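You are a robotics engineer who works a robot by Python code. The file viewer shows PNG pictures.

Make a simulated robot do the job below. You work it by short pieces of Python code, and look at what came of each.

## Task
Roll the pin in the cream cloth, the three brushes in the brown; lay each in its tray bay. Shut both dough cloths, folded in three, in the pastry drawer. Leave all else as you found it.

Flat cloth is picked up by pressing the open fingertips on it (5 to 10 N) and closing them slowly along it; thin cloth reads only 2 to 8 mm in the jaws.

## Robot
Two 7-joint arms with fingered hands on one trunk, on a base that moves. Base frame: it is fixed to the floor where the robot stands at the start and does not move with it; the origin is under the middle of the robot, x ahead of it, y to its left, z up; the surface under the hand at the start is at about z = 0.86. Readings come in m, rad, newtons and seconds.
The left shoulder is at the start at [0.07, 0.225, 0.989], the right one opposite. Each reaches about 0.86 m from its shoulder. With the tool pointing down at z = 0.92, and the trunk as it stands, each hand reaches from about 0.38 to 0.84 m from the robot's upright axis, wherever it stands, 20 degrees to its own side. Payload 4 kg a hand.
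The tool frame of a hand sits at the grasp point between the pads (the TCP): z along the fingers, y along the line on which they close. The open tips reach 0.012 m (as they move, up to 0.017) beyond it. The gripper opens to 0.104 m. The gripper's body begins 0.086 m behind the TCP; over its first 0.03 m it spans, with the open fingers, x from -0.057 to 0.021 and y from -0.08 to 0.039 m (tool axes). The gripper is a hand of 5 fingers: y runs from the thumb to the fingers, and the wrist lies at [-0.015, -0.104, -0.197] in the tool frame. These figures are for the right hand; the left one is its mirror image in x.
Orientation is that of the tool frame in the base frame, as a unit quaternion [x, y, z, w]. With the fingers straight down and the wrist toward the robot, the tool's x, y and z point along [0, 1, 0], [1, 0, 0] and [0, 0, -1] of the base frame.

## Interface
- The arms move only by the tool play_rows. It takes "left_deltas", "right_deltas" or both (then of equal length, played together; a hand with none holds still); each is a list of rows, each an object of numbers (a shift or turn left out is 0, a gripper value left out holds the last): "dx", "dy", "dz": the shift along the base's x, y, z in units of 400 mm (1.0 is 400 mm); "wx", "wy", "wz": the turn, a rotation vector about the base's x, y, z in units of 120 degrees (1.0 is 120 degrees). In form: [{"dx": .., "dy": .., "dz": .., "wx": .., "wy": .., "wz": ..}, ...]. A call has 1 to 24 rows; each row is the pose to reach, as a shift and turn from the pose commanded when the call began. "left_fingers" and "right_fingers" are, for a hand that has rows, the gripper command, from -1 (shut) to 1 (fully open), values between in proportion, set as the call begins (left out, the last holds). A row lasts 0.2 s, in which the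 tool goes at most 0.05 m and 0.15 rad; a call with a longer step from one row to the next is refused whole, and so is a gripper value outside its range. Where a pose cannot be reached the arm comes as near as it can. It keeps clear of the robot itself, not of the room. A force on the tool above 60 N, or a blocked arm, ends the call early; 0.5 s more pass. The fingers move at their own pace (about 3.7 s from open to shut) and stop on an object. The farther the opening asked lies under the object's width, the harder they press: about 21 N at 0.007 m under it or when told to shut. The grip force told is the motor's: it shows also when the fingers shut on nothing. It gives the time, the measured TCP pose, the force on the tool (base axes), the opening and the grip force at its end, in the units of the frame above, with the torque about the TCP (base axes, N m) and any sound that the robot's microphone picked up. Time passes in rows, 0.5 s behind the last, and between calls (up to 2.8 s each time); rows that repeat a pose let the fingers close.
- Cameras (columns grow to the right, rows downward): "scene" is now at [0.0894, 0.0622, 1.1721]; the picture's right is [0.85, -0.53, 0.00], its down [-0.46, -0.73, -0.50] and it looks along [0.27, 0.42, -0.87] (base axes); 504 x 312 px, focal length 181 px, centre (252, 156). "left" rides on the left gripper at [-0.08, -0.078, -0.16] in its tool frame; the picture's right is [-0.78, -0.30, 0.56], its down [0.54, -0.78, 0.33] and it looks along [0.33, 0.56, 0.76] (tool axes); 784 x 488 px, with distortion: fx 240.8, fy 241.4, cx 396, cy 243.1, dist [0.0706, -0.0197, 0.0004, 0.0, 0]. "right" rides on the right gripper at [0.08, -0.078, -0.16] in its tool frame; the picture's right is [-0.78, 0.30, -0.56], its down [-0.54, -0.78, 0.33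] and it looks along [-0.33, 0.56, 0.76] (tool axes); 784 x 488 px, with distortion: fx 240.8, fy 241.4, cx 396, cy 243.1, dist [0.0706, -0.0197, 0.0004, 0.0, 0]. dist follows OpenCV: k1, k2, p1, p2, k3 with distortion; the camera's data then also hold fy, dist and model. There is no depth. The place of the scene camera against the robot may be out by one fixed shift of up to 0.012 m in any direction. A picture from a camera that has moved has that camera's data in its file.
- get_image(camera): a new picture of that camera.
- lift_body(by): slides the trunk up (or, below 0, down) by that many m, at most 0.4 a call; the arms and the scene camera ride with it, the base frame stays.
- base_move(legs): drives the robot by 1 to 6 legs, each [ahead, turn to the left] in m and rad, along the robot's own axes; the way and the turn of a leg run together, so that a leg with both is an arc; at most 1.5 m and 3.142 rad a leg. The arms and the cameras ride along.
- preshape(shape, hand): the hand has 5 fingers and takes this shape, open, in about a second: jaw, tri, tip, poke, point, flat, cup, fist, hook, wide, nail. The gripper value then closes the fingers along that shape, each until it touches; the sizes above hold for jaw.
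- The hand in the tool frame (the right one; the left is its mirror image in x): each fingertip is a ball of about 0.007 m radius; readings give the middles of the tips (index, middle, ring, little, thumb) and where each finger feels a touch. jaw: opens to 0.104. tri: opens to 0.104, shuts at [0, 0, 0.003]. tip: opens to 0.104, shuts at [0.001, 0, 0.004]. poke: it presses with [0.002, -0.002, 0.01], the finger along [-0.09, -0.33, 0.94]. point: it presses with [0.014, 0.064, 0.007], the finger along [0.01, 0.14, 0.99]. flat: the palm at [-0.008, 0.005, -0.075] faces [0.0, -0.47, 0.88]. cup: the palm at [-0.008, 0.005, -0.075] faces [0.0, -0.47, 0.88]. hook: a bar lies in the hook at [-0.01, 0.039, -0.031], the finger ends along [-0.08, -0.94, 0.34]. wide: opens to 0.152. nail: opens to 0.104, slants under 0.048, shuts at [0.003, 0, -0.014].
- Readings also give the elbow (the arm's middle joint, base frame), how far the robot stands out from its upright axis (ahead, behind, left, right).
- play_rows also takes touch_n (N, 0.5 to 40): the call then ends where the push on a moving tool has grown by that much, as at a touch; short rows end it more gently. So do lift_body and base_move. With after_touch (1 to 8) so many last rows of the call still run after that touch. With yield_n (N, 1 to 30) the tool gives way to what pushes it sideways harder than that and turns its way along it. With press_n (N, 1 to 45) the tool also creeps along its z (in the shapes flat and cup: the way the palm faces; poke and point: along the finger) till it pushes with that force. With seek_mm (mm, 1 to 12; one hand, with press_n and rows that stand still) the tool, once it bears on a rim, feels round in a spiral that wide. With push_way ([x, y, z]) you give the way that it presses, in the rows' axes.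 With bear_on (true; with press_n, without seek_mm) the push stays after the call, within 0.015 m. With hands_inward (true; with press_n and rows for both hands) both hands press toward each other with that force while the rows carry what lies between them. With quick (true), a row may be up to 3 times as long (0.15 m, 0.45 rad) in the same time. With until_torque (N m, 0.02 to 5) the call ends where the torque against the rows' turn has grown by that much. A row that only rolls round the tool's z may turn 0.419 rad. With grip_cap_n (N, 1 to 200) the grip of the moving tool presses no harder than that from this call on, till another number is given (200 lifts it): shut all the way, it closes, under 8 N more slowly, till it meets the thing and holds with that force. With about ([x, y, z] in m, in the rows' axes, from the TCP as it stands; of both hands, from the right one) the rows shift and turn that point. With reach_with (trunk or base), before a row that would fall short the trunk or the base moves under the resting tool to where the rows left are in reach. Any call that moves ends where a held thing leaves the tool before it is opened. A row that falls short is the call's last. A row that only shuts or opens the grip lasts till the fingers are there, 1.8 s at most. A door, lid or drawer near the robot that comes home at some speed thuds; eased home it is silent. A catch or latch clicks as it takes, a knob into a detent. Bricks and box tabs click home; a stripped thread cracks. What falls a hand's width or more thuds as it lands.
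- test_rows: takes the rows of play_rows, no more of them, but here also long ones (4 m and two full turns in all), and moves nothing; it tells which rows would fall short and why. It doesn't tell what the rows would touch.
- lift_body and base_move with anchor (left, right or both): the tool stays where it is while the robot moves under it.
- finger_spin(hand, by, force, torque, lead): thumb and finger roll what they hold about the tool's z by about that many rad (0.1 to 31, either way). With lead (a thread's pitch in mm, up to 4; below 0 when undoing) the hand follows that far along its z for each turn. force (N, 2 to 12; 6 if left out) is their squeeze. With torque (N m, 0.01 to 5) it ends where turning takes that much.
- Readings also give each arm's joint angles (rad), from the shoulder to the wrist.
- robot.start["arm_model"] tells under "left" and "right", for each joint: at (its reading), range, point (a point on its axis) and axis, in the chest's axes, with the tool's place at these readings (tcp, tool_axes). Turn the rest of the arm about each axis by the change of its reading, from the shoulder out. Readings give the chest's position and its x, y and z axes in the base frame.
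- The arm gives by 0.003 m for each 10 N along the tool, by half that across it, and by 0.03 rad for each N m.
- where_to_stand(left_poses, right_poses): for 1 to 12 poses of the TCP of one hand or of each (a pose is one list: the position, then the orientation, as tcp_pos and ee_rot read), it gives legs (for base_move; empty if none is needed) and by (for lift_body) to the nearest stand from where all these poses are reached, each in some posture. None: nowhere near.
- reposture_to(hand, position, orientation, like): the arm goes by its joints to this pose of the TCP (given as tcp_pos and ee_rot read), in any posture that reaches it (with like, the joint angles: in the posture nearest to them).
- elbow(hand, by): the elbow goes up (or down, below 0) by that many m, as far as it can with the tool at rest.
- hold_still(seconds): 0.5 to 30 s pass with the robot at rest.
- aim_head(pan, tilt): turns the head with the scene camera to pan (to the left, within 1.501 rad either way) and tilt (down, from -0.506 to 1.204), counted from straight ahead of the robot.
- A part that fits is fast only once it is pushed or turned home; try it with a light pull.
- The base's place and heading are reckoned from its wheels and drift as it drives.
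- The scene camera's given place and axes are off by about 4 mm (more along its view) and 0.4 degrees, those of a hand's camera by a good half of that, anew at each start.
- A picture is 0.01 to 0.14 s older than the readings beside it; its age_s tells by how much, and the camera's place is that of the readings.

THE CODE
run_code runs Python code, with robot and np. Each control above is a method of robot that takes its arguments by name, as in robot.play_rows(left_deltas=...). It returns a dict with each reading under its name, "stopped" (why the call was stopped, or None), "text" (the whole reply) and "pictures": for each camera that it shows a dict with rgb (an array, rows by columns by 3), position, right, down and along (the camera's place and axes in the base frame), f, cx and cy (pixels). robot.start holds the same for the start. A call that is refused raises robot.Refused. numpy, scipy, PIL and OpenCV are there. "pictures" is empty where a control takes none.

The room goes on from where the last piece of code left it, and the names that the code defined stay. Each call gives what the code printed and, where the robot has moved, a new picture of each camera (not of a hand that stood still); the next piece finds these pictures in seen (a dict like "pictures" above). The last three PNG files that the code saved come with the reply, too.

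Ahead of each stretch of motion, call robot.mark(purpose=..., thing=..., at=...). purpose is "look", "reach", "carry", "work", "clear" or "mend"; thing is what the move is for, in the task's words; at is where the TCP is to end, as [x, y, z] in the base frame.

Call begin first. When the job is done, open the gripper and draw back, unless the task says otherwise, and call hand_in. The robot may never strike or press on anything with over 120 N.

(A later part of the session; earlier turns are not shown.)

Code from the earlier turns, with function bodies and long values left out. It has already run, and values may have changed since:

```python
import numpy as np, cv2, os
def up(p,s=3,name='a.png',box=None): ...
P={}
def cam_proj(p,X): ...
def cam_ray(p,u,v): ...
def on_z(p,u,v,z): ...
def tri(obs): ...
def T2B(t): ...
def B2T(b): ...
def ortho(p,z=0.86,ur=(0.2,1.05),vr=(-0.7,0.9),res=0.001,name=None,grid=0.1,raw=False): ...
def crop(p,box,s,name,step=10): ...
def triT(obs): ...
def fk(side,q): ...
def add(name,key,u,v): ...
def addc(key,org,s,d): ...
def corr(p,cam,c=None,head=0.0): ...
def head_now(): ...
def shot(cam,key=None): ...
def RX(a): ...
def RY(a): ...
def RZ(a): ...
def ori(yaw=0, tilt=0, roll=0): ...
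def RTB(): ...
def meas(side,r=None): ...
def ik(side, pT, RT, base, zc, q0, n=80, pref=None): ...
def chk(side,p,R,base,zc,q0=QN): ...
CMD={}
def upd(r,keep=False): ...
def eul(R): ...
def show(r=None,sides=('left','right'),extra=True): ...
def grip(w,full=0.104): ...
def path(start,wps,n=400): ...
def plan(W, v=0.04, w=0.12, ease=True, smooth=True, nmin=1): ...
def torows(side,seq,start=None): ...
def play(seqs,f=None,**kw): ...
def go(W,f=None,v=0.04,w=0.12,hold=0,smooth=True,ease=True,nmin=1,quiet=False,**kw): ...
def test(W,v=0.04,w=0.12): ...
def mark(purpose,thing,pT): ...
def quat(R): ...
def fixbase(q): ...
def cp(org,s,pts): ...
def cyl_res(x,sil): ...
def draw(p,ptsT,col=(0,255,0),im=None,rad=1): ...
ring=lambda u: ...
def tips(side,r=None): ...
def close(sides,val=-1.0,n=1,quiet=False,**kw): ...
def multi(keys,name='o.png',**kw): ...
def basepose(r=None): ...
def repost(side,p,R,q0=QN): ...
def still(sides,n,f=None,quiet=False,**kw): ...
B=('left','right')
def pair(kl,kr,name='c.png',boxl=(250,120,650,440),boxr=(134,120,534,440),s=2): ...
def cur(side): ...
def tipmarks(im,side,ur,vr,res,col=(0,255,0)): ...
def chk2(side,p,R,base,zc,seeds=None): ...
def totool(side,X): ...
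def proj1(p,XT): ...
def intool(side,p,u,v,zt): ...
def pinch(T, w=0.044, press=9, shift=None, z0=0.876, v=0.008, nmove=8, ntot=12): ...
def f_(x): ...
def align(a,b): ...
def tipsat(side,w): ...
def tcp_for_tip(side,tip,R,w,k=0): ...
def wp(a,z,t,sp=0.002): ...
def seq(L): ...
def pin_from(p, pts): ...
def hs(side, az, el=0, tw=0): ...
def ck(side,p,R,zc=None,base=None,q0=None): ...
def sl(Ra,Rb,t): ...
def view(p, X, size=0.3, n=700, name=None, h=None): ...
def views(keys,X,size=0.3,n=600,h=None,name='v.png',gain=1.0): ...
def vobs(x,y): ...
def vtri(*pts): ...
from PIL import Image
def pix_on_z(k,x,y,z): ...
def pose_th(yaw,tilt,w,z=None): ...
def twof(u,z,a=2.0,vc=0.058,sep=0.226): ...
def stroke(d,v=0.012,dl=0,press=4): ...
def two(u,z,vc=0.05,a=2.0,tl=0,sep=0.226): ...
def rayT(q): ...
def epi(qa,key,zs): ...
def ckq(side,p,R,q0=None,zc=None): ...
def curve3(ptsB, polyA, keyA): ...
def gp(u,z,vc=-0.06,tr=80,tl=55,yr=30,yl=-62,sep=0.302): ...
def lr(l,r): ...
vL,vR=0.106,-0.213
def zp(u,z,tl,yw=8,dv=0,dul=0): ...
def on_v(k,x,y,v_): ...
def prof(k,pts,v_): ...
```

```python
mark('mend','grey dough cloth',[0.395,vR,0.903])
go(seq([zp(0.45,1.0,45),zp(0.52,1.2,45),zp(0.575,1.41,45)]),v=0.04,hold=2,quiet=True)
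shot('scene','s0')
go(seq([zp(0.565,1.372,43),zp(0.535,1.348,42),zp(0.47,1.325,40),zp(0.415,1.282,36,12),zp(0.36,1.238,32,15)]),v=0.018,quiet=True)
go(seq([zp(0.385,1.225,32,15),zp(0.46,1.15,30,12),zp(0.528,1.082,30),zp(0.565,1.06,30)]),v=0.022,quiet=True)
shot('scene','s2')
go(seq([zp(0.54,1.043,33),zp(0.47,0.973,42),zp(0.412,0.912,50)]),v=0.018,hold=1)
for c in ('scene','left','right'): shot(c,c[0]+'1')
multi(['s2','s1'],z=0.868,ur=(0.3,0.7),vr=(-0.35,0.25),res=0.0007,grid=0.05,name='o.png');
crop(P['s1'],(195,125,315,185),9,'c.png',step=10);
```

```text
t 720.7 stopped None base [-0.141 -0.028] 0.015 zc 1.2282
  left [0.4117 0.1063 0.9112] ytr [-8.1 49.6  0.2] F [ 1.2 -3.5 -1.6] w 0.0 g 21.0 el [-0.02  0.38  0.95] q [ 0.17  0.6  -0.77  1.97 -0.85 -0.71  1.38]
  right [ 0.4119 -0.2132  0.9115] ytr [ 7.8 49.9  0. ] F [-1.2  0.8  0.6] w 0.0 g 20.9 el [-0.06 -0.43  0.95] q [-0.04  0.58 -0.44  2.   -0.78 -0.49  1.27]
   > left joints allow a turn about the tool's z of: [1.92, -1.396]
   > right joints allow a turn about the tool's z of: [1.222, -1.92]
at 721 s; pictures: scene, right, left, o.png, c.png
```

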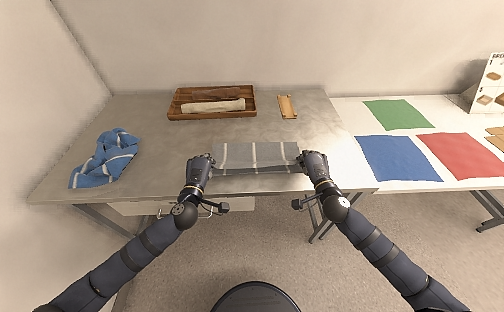

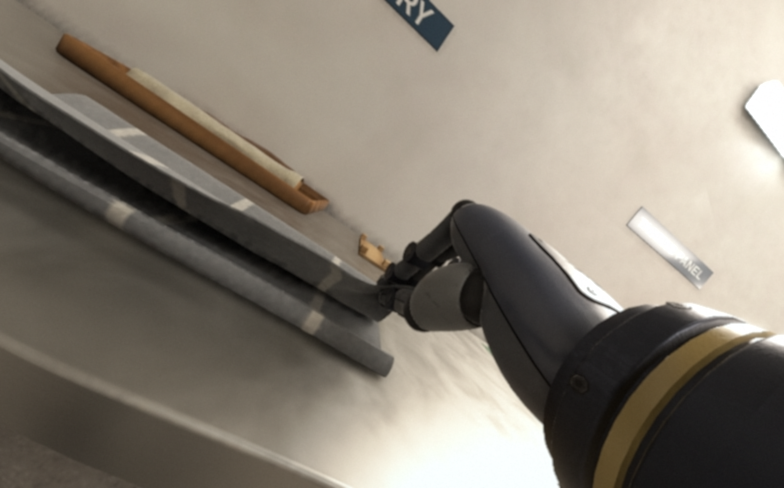

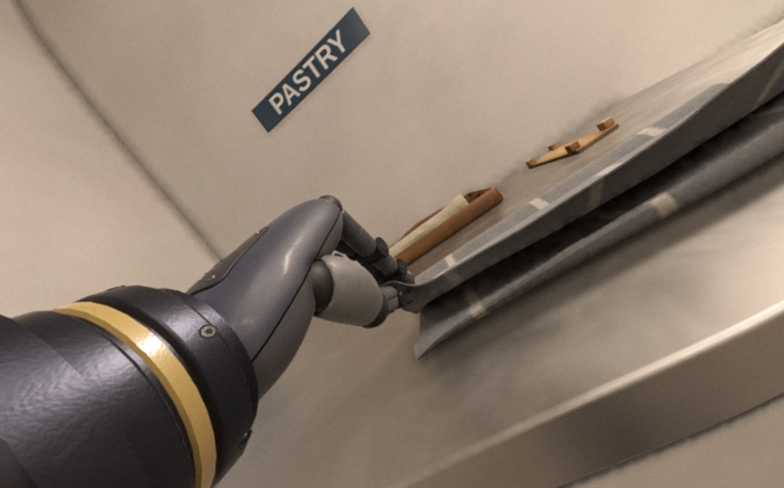

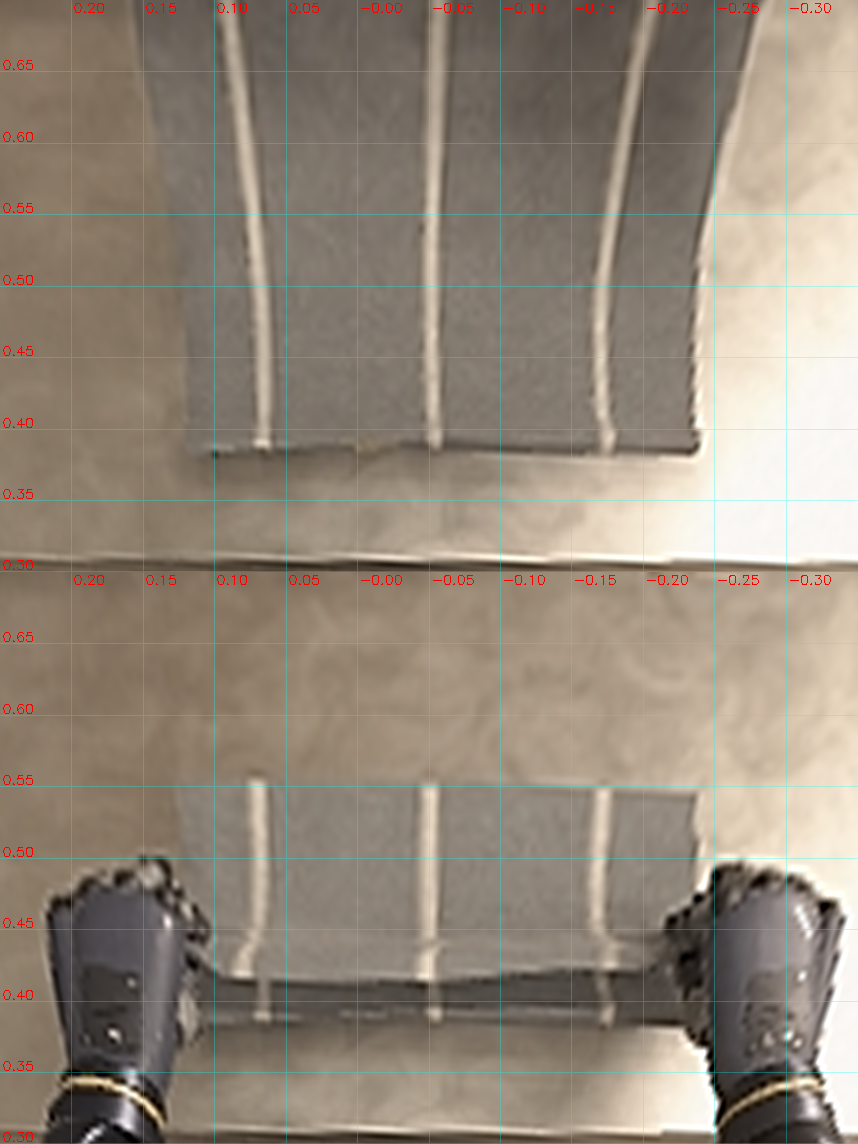

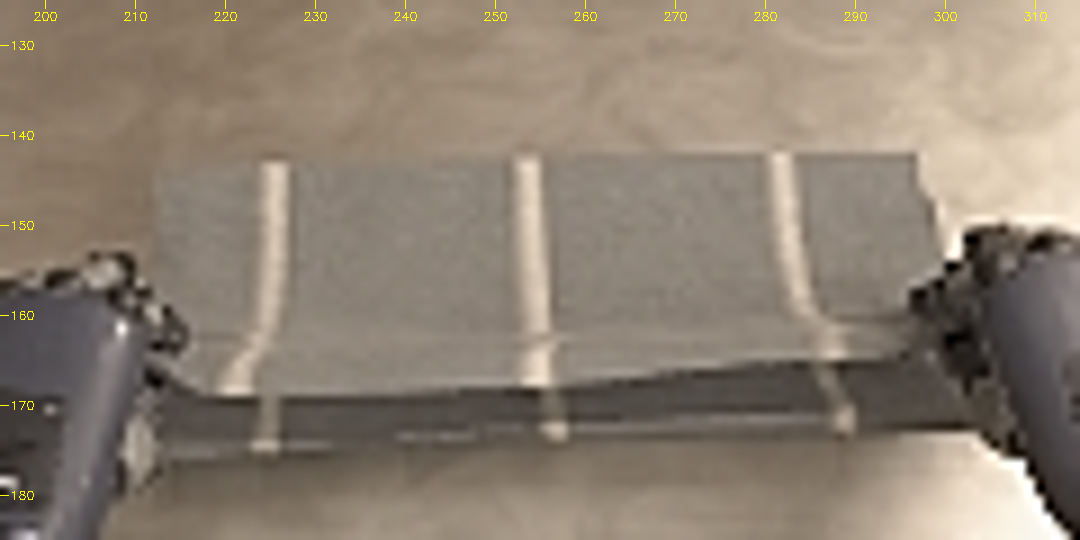

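```python
go(seq([zp(0.396,0.893,45)]),v=0.01,quiet=True)
mark('clear','grey dough cloth',[0.33,vR,0.98])
close(B,grip(0.02),quiet=True)
go({'left':[([0.37,vL+0.005,0.897],ori(-8,45)),([0.34,0.14,0.94],ori(-12,45)),([0.42,0.30,1.0],ori(-20,25))],'right':[([0.37,vR-0.005,0.897],ori(8,45)),([0.34,-0.25,0.94],ori(12,45)),([0.42,-0.34,1.0],ori(30,30))]},v=0.03)
for c in ('scene','left','right'): shot(c,c[0]+'1')
multi(['s1'],z=0.87,ur=(0.25,0.75),vr=(-0.35,0.75),res=0.0008,grid=0.05,name='o.png');
views(['l1','r1'],[0.46,-0.05,0.87],size=0.42,h=0.3,n=700,name='v.png',gain=1.3);
```

```text
t 725.9 stopped None base [-0.141 -0.028] 0.015 zc 1.2289
  left [0.4201 0.3    0.9998] ytr [-19.9  25.1  -0.2] F [ 1.7 -0.9 -1.5] w 0.0199 g 0.0 el [-0.02  0.52  1.17] q [ 0.73  1.36 -0.93  1.96  0.91 -0.42  0.51]
  right [ 0.4205 -0.3402  0.999 ] ytr [29.9 29.8  0.2] F [-1.6 -0.5 -0.5] w 0.0191 g 0.2 el [-0.01 -0.57  1.2 ] q [ 1.    1.43 -1.29  1.9   1.54 -0.16 -0.14]
   > left joints allow a turn about the tool's z of: [0.0, -2.618]
   > right joints allow a turn about the tool's z of: [0.0, 0.0]
at 726 s; pictures: scene, right, left, o.png, v.png
```

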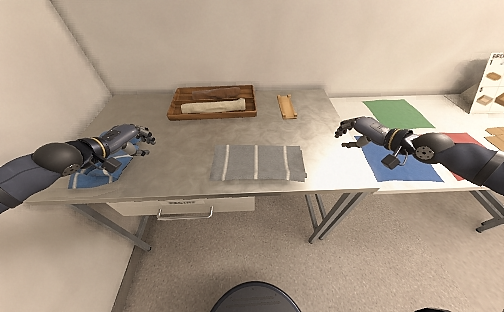

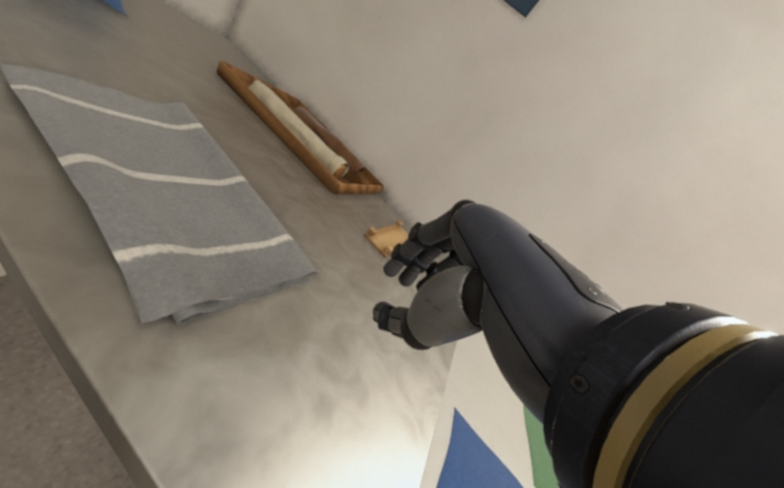

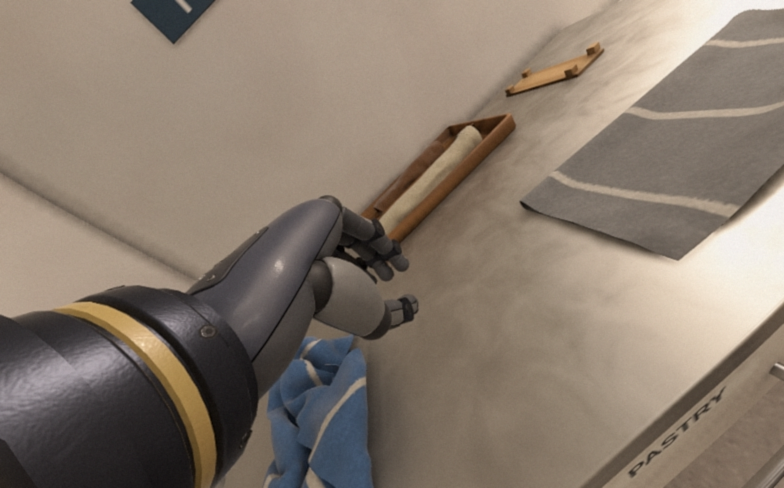

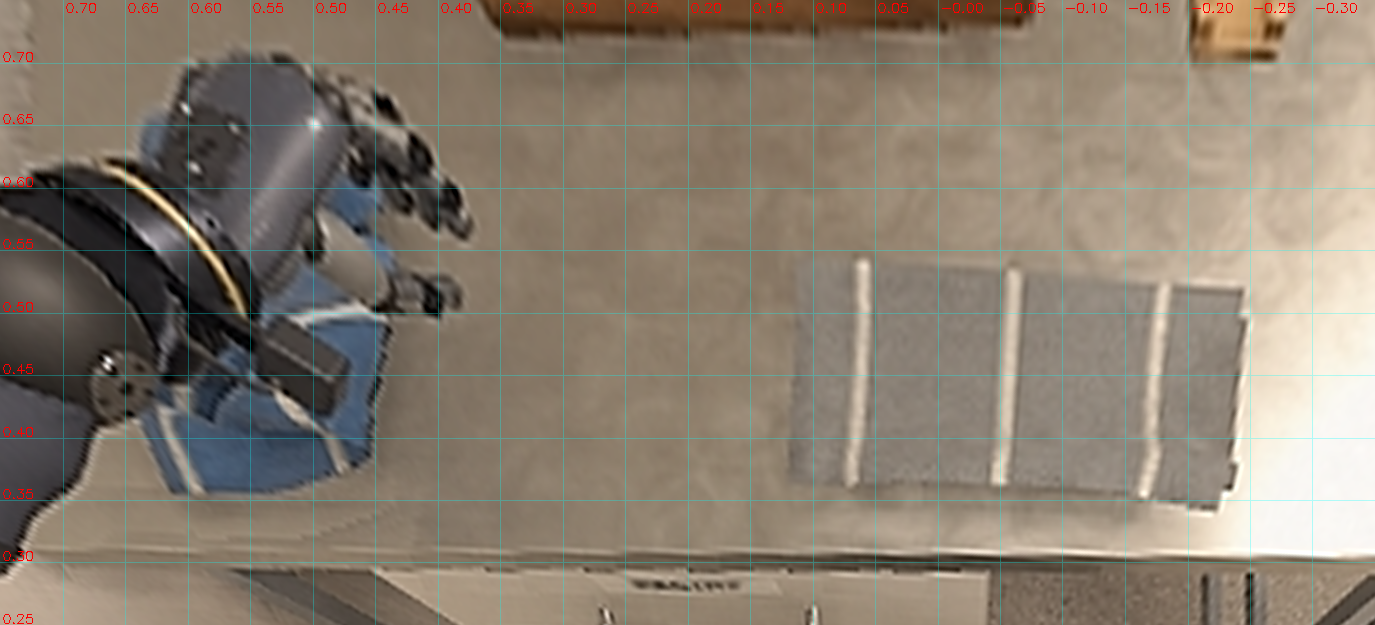

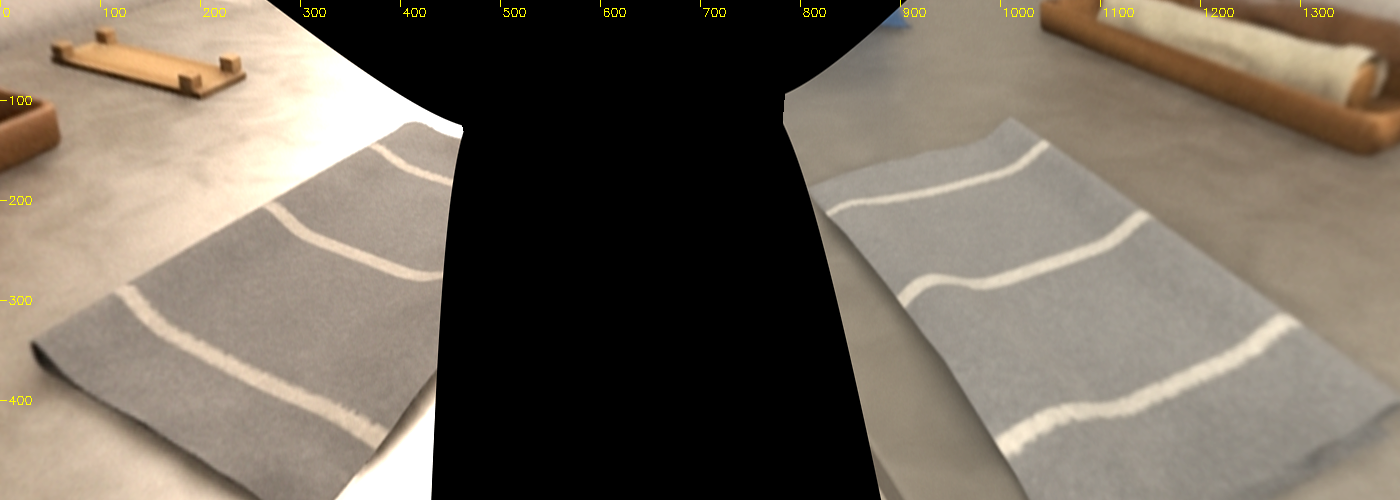

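```python
crop(P['r1'],(120,240,340,340),6,'c.png',step=20);
crop(P['l1'],(500,160,760,280),5,'c2.png',step=20);
ortho(P['r1'],z=0.865,ur=(0.3,0.6),vr=(-0.3,-0.1),res=0.0003,grid=0.05,name='o.png');
```

```text
at 726 s; pictures: c.png, c2.png, o.png
```

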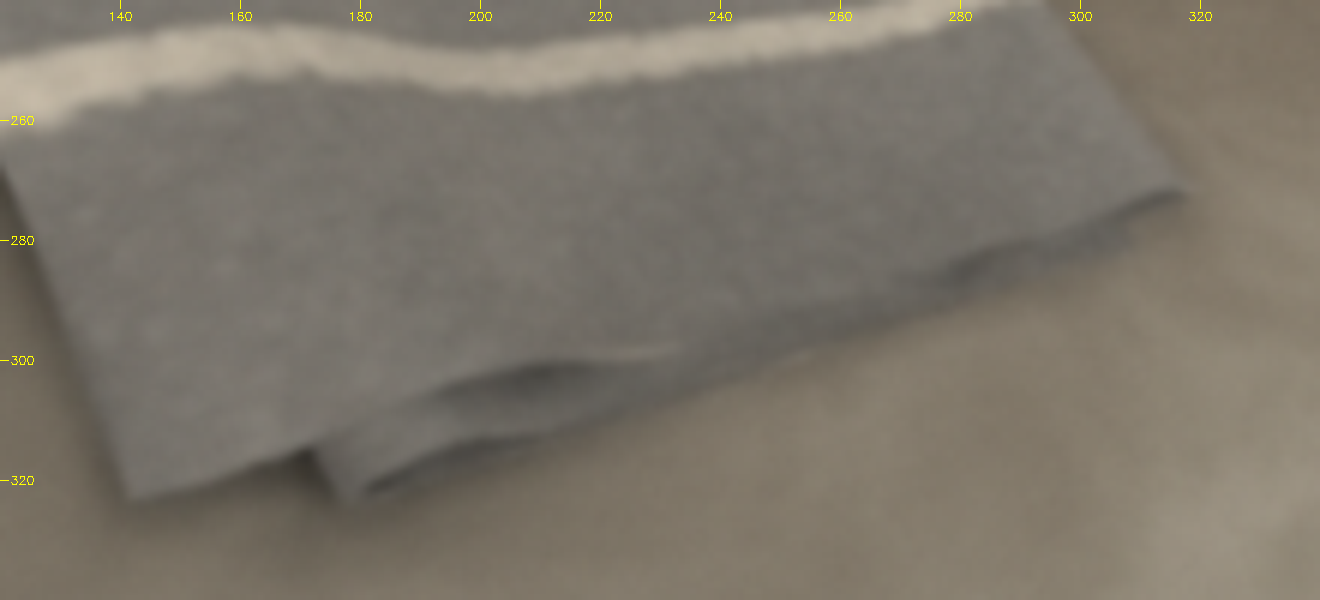

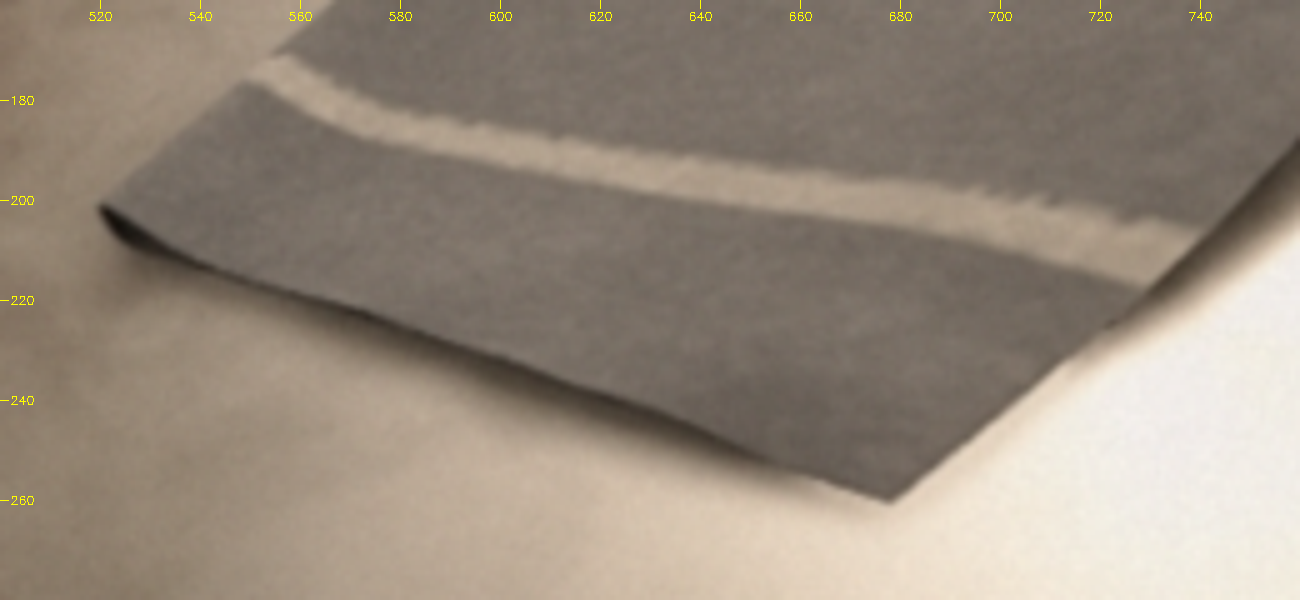

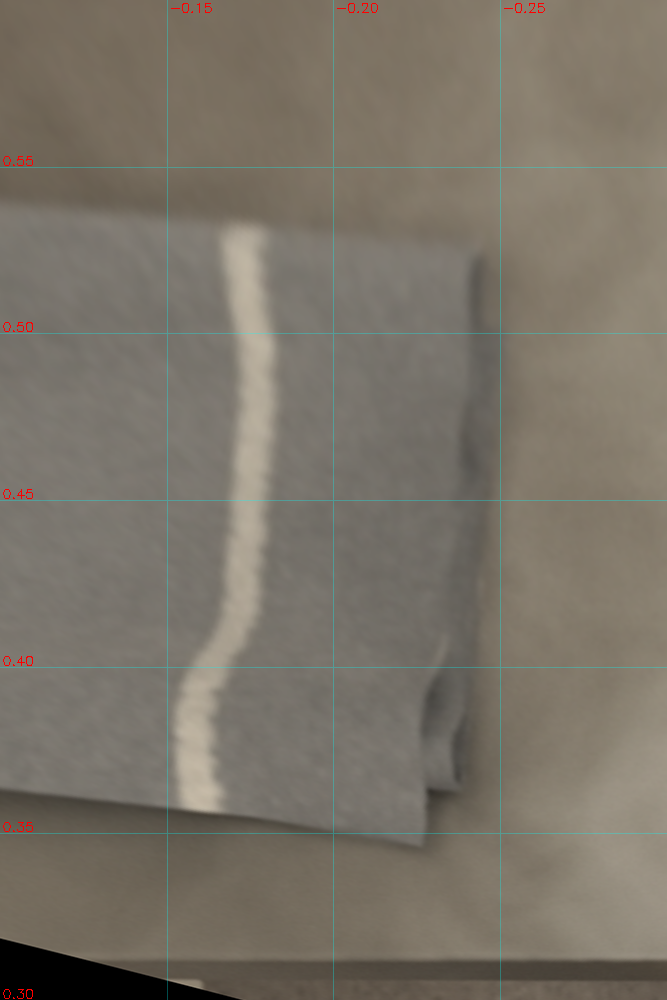

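```python
mark('reach','blue dough cloth',[0.55,0.44,0.88])
upd(robot.base_move(legs=[[0.10,0.36]])); upd(robot.hold_still(seconds=0.5)); CMD.clear(); show()
upd(robot.aim_head(pan=0.35,tilt=0.85))
for c in ('scene','left','right'): shot(c,c[0]+'1')
multi(['s1','l1'],z=0.87,ur=(0.28,0.75),vr=(0.3,0.78),res=0.0007,grid=0.05,name='o.png');
```

```text
t 728.5 stopped None base [-0.043 -0.007] 0.364 zc 1.2289
  left [0.3721 0.4917 0.9997] ytr [ 0.3 25.1 -0.1] F [ 3.2 -1.3 -0.1] w 0.0199 g 0.1 el [-0.11  0.55  1.17] q [ 0.72  1.36 -0.92  1.96  0.9  -0.42  0.52]
  right [ 0.5926 -0.1086  0.9996] ytr [50.3 30.  -0.2] F [-1.1 -0.1  0.7] w 0.0191 g 0.1 el [ 0.27 -0.48  1.2 ] q [ 0.99  1.43 -1.29  1.91  1.52 -0.16 -0.13]
   > left_mean force: [3.59, -0.23, -0.33]
   > right_mean force: [-0.88, -0.33, 0.83]
at 730 s; pictures: scene, right, left, o.png
```

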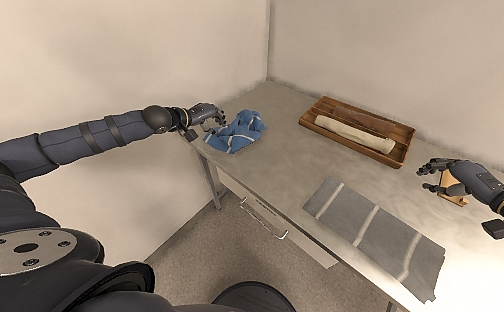

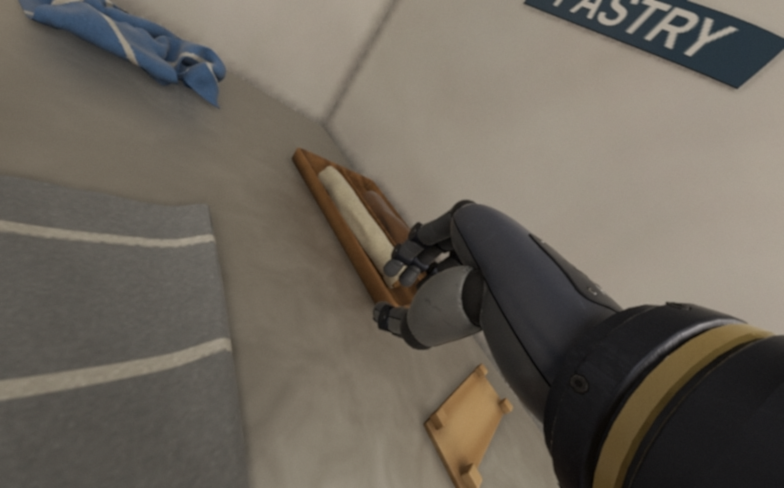

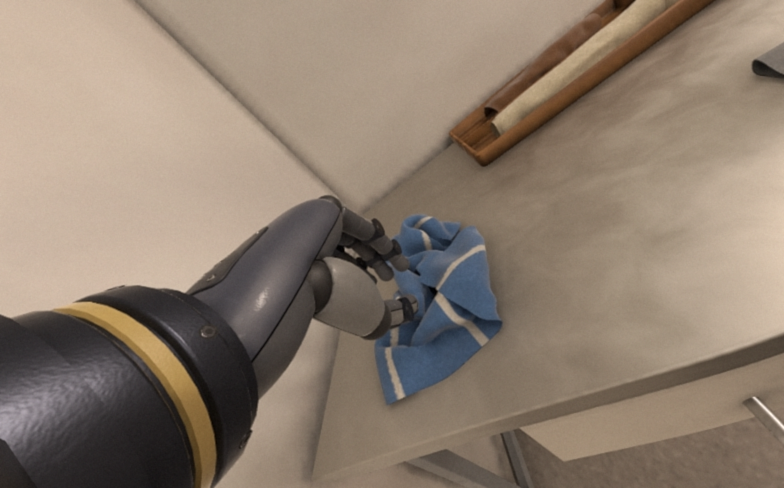

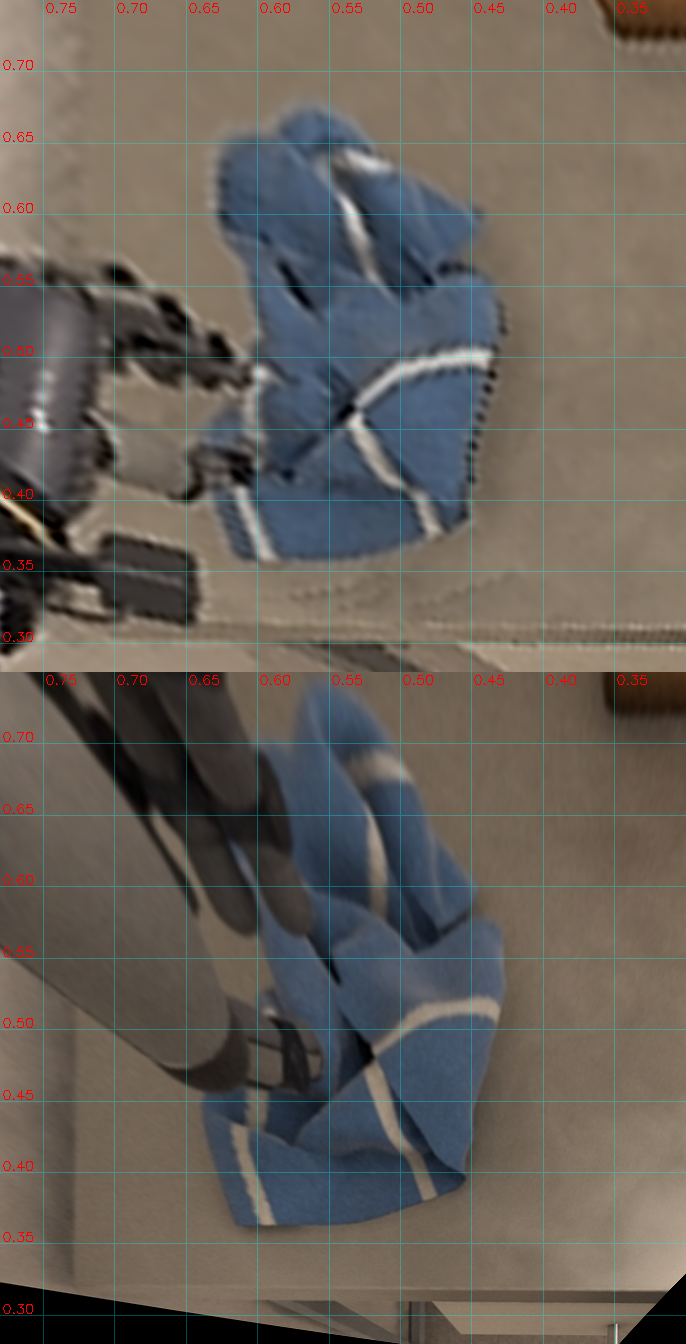

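```python
import inspect
shot('scene','s');shot('left','l');shot('right','r')
Image.fromarray(np.asarray(P['s']['rgb']).astype(np.uint8)).resize((1008,624),Image.BICUBIC).save('a.png')
Image.fromarray(np.asarray(P['l']['rgb']).astype(np.uint8)).save('b.png')
multi(['s','l'],z=0.87,ur=(0.28,0.76),vr=(0.2,0.76),res=0.0007,grid=0.05,name='o.png')
show()
```

```text
t 729.8 stopped None base [-0.043 -0.007] 0.364 zc 1.2289
  left [0.3723 0.4918 0.9997] ytr [ 0.3 25.1 -0.1] F [ 3.4 -1.3  0. ] w 0.0199 g 0.0 el [-0.11  0.55  1.17] q [ 0.72  1.36 -0.92  1.96  0.9  -0.42  0.52]
  right [ 0.5927 -0.1085  0.9996] ytr [50.3 30.  -0.2] F [-1.1 -0.1  0.7] w 0.0191 g 0.0 el [ 0.27 -0.48  1.2 ] q [ 0.99  1.43 -1.29  1.91  1.52 -0.16 -0.13]
at 730 s; pictures: a.png, b.png, o.png
```

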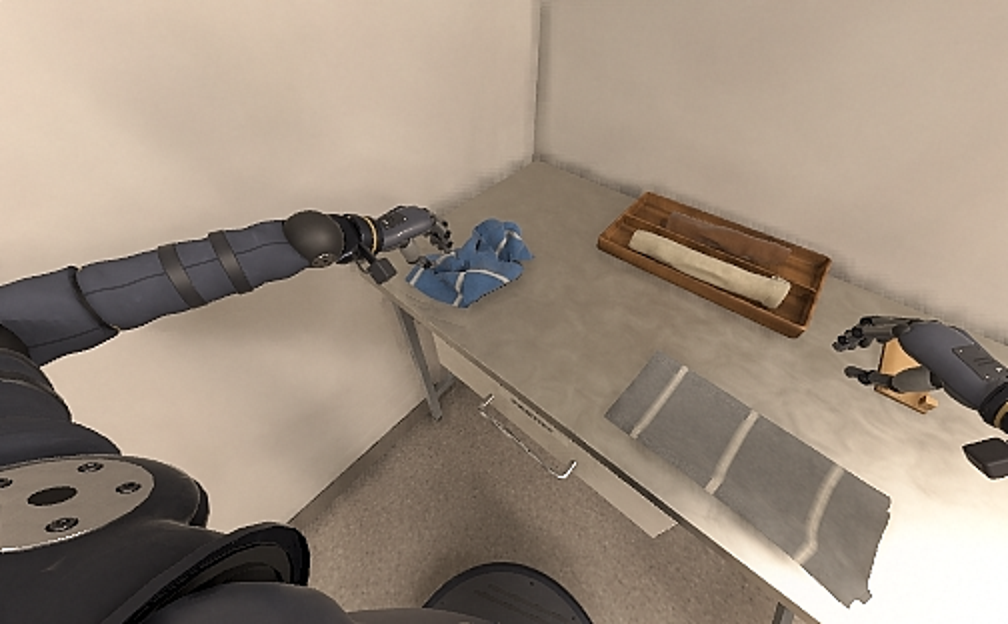

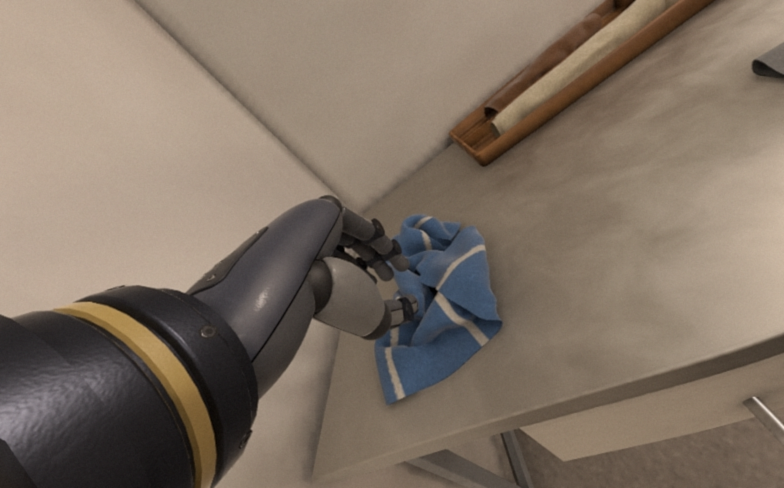

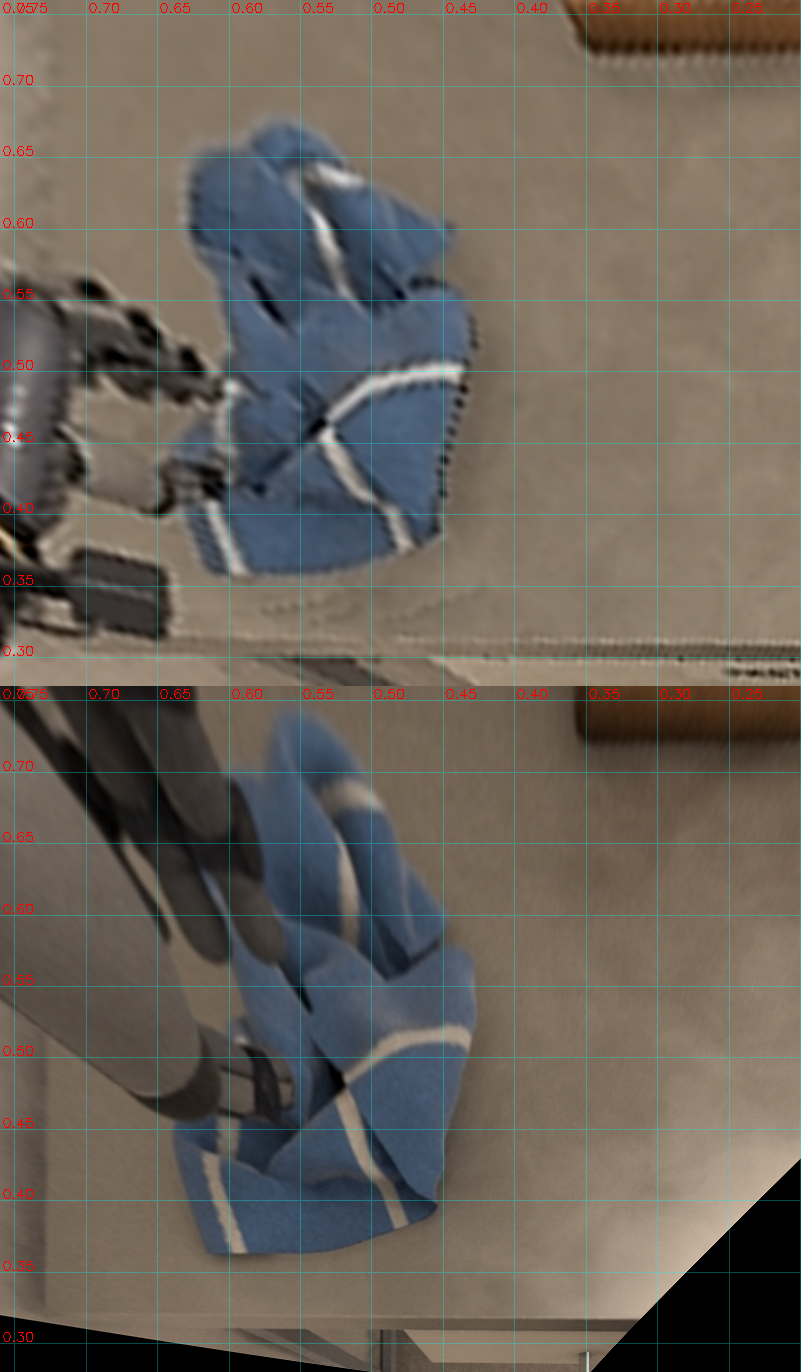

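```python
crop(P['l'],(360,200,520,420),5,'a.png',step=20)
crop(P['s'],(195,100,275,160),12,'b.png')
print([k for k in P])
_=views(['s','l','r'],[0.5,0.53,0.87],size=0.42,n=600,name='v.png',gain=1.3)
```

```text
['s0', 'r0', 'l0', 's1', 's2', 's3', 'l3', 'r3', 's3c', 'l3c', 'r3c', 'r4', 's4', 'l4', 'r0c', 's2c', 'r5', 's5', 'l5', 'r6', 's6', 'l6', 'r7', 'l7', 's7', 'r8', 'l8', 's8', 'r9', 'l9', 's9', 'r10', 'l10', 'r11', 'l11', 's11', 'r12', 'l12', 's12', 'r13', 'l13', 's13', 'r14', 'l14', 's14', 'r15', 'l15', 's15', 'r16', 'l16', 's16', 'r17', 's17', 'l17', 'r18', 's18', 'l18', 'r19', 's19', 'l19', 'r20', 'l20', 's20', 'r21', 'l21', 's21', 's', 'l', 'r', 'r1', 'l1', 'l2', 'r2', 'l1s']
at 730 s; pictures: a.png, b.png, v.png
```

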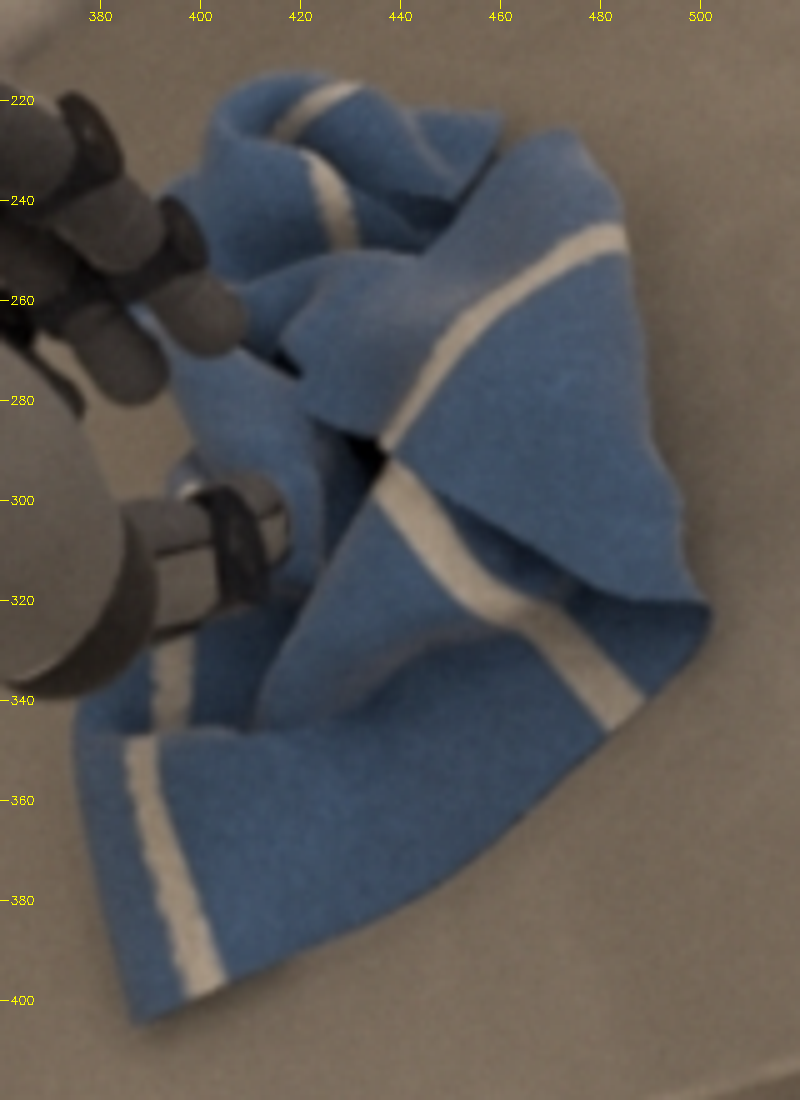

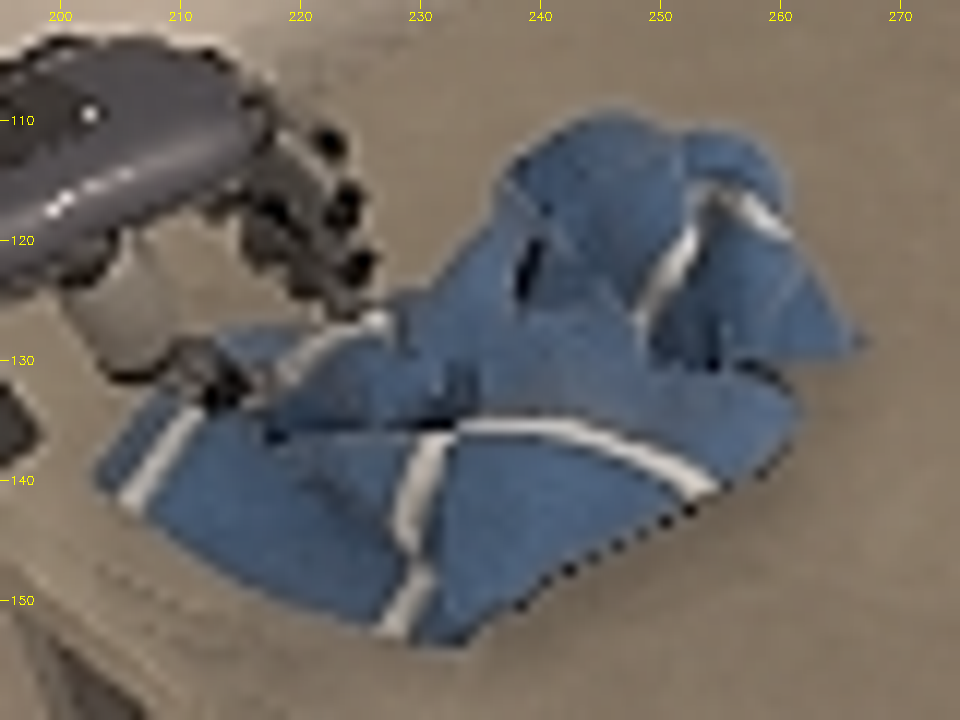

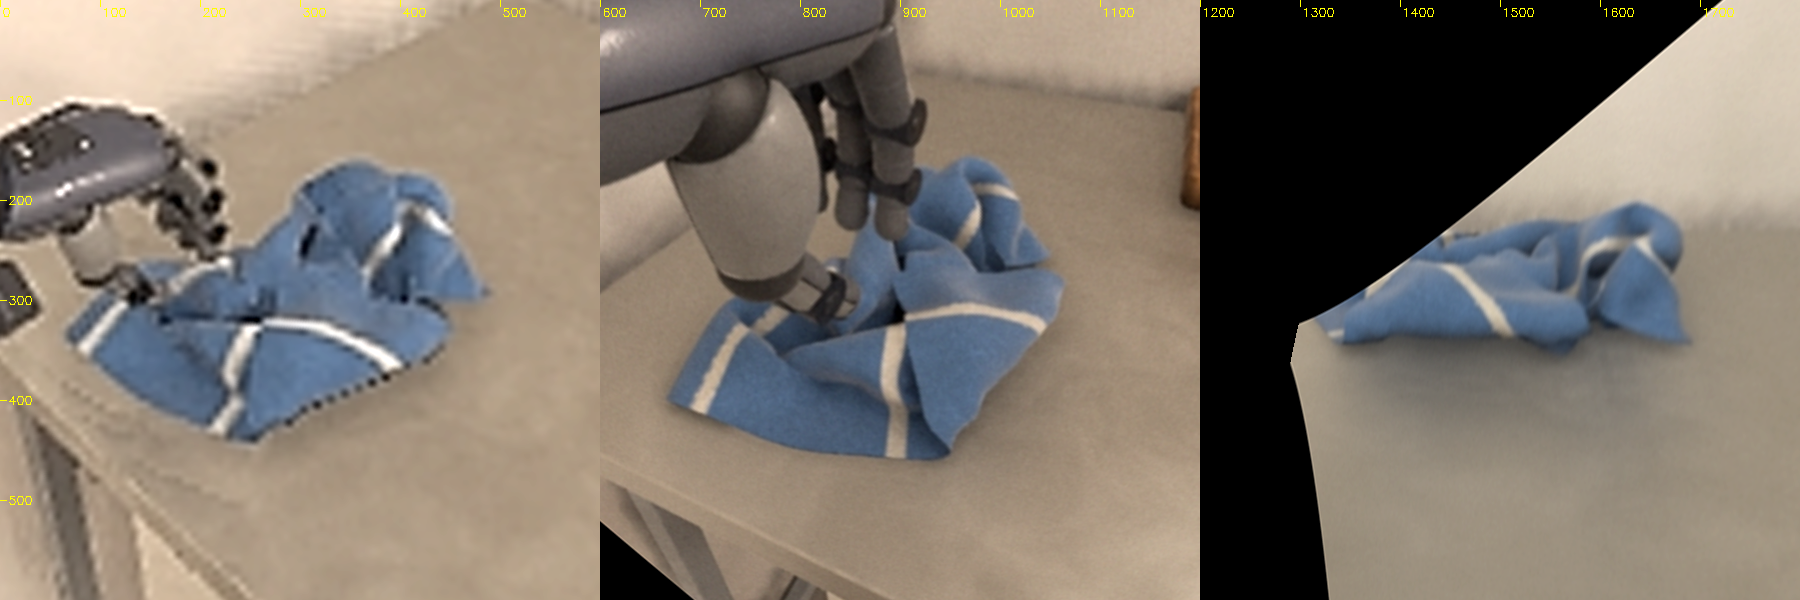

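```python
X=T2B(np.array([0.5,0.55,0.88]))
L=[]
for k,p in P.items():
    o=np.array(p['position']); d=np.linalg.norm(o-X)
    uv=cam_proj(p,X[None])[0]; h,w=np.asarray(p['rgb']).shape[:2]
    if np.dot(X-o,p['along'])>0 and 10<uv[0]<w-10 and 10<uv[1]<h-10: L.append((round(d/p['f']*1000,2),k,B2T(o).round(2),uv.round()))
for l in sorted(L,key=lambda a:a[0])[:20]: print(l)
```

```text
(np.float64(1.54), 'l18', array([0.39, 0.33, 1.15]), array([370., 425.]))
(np.float64(1.54), 'l19', array([0.39, 0.33, 1.15]), array([370., 425.]))
(np.float64(1.54), 'l20', array([0.39, 0.33, 1.15]), array([370., 425.]))
(np.float64(1.54), 'l21', array([0.39, 0.33, 1.15]), array([370., 425.]))
(np.float64(1.58), 'l', array([0.23, 0.41, 1.11]), array([415., 288.]))
(np.float64(1.58), 'l1', array([0.23, 0.41, 1.11]), array([415., 288.]))
(np.float64(1.97), 'l6', array([0.31, 0.16, 1.06]), array([225., 324.]))
(np.float64(2.07), 'l4', array([0.37, 0.37, 1.33]), array([433., 320.]))
(np.float64(2.2), 'l3c', array([0.28, 0.37, 1.33]), array([417., 279.]))
(np.float64(2.22), 'l5', array([0.27, 0.37, 1.33]), array([415., 275.]))
(np.float64(3.08), 'r0', array([ 0.56, -0.14,  1.14]), array([363., 363.]))
(np.float64(3.13), 'r', array([ 0.44, -0.17,  1.1 ]), array([134.,  38.]))
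(np.float64(3.13), 'r1', array([ 0.44, -0.17,  1.1 ]), array([134.,  38.]))
(np.float64(4.21), 'r13', array([ 0.48, -0.44,  1.09]), array([493.,  15.]))
(np.float64(4.23), 'r14', array([ 0.26, -0.44,  0.94]), array([470.,  15.]))
(np.float64(4.44), 's18', array([0.29, 0.04, 1.47]), array([122., 210.]))
(np.float64(4.44), 's19', array([0.29, 0.04, 1.47]), array([122., 210.]))
(np.float64(4.44), 's21', array([0.29, 0.04, 1.47]), array([122., 210.]))
(np.float64(4.45), 's20', array([0.29, 0.04, 1.47]), array([123., 210.]))
(np.float64(4.64), 's4', array([0.23, 0.01, 1.46]), array([ 92., 211.]))
at 730 s; pictures: none, as the robot has not moved
```

```python
_=views(['l18','l6','l4'],[0.5,0.54,0.88],size=0.36,n=650,name='v.png',gain=1.4)
_=views(['l','l3c','r0'],[0.5,0.54,0.88],size=0.36,n=650,name='w.png',gain=1.4)
```

```text
at 730 s; pictures: v.png, w.png
```

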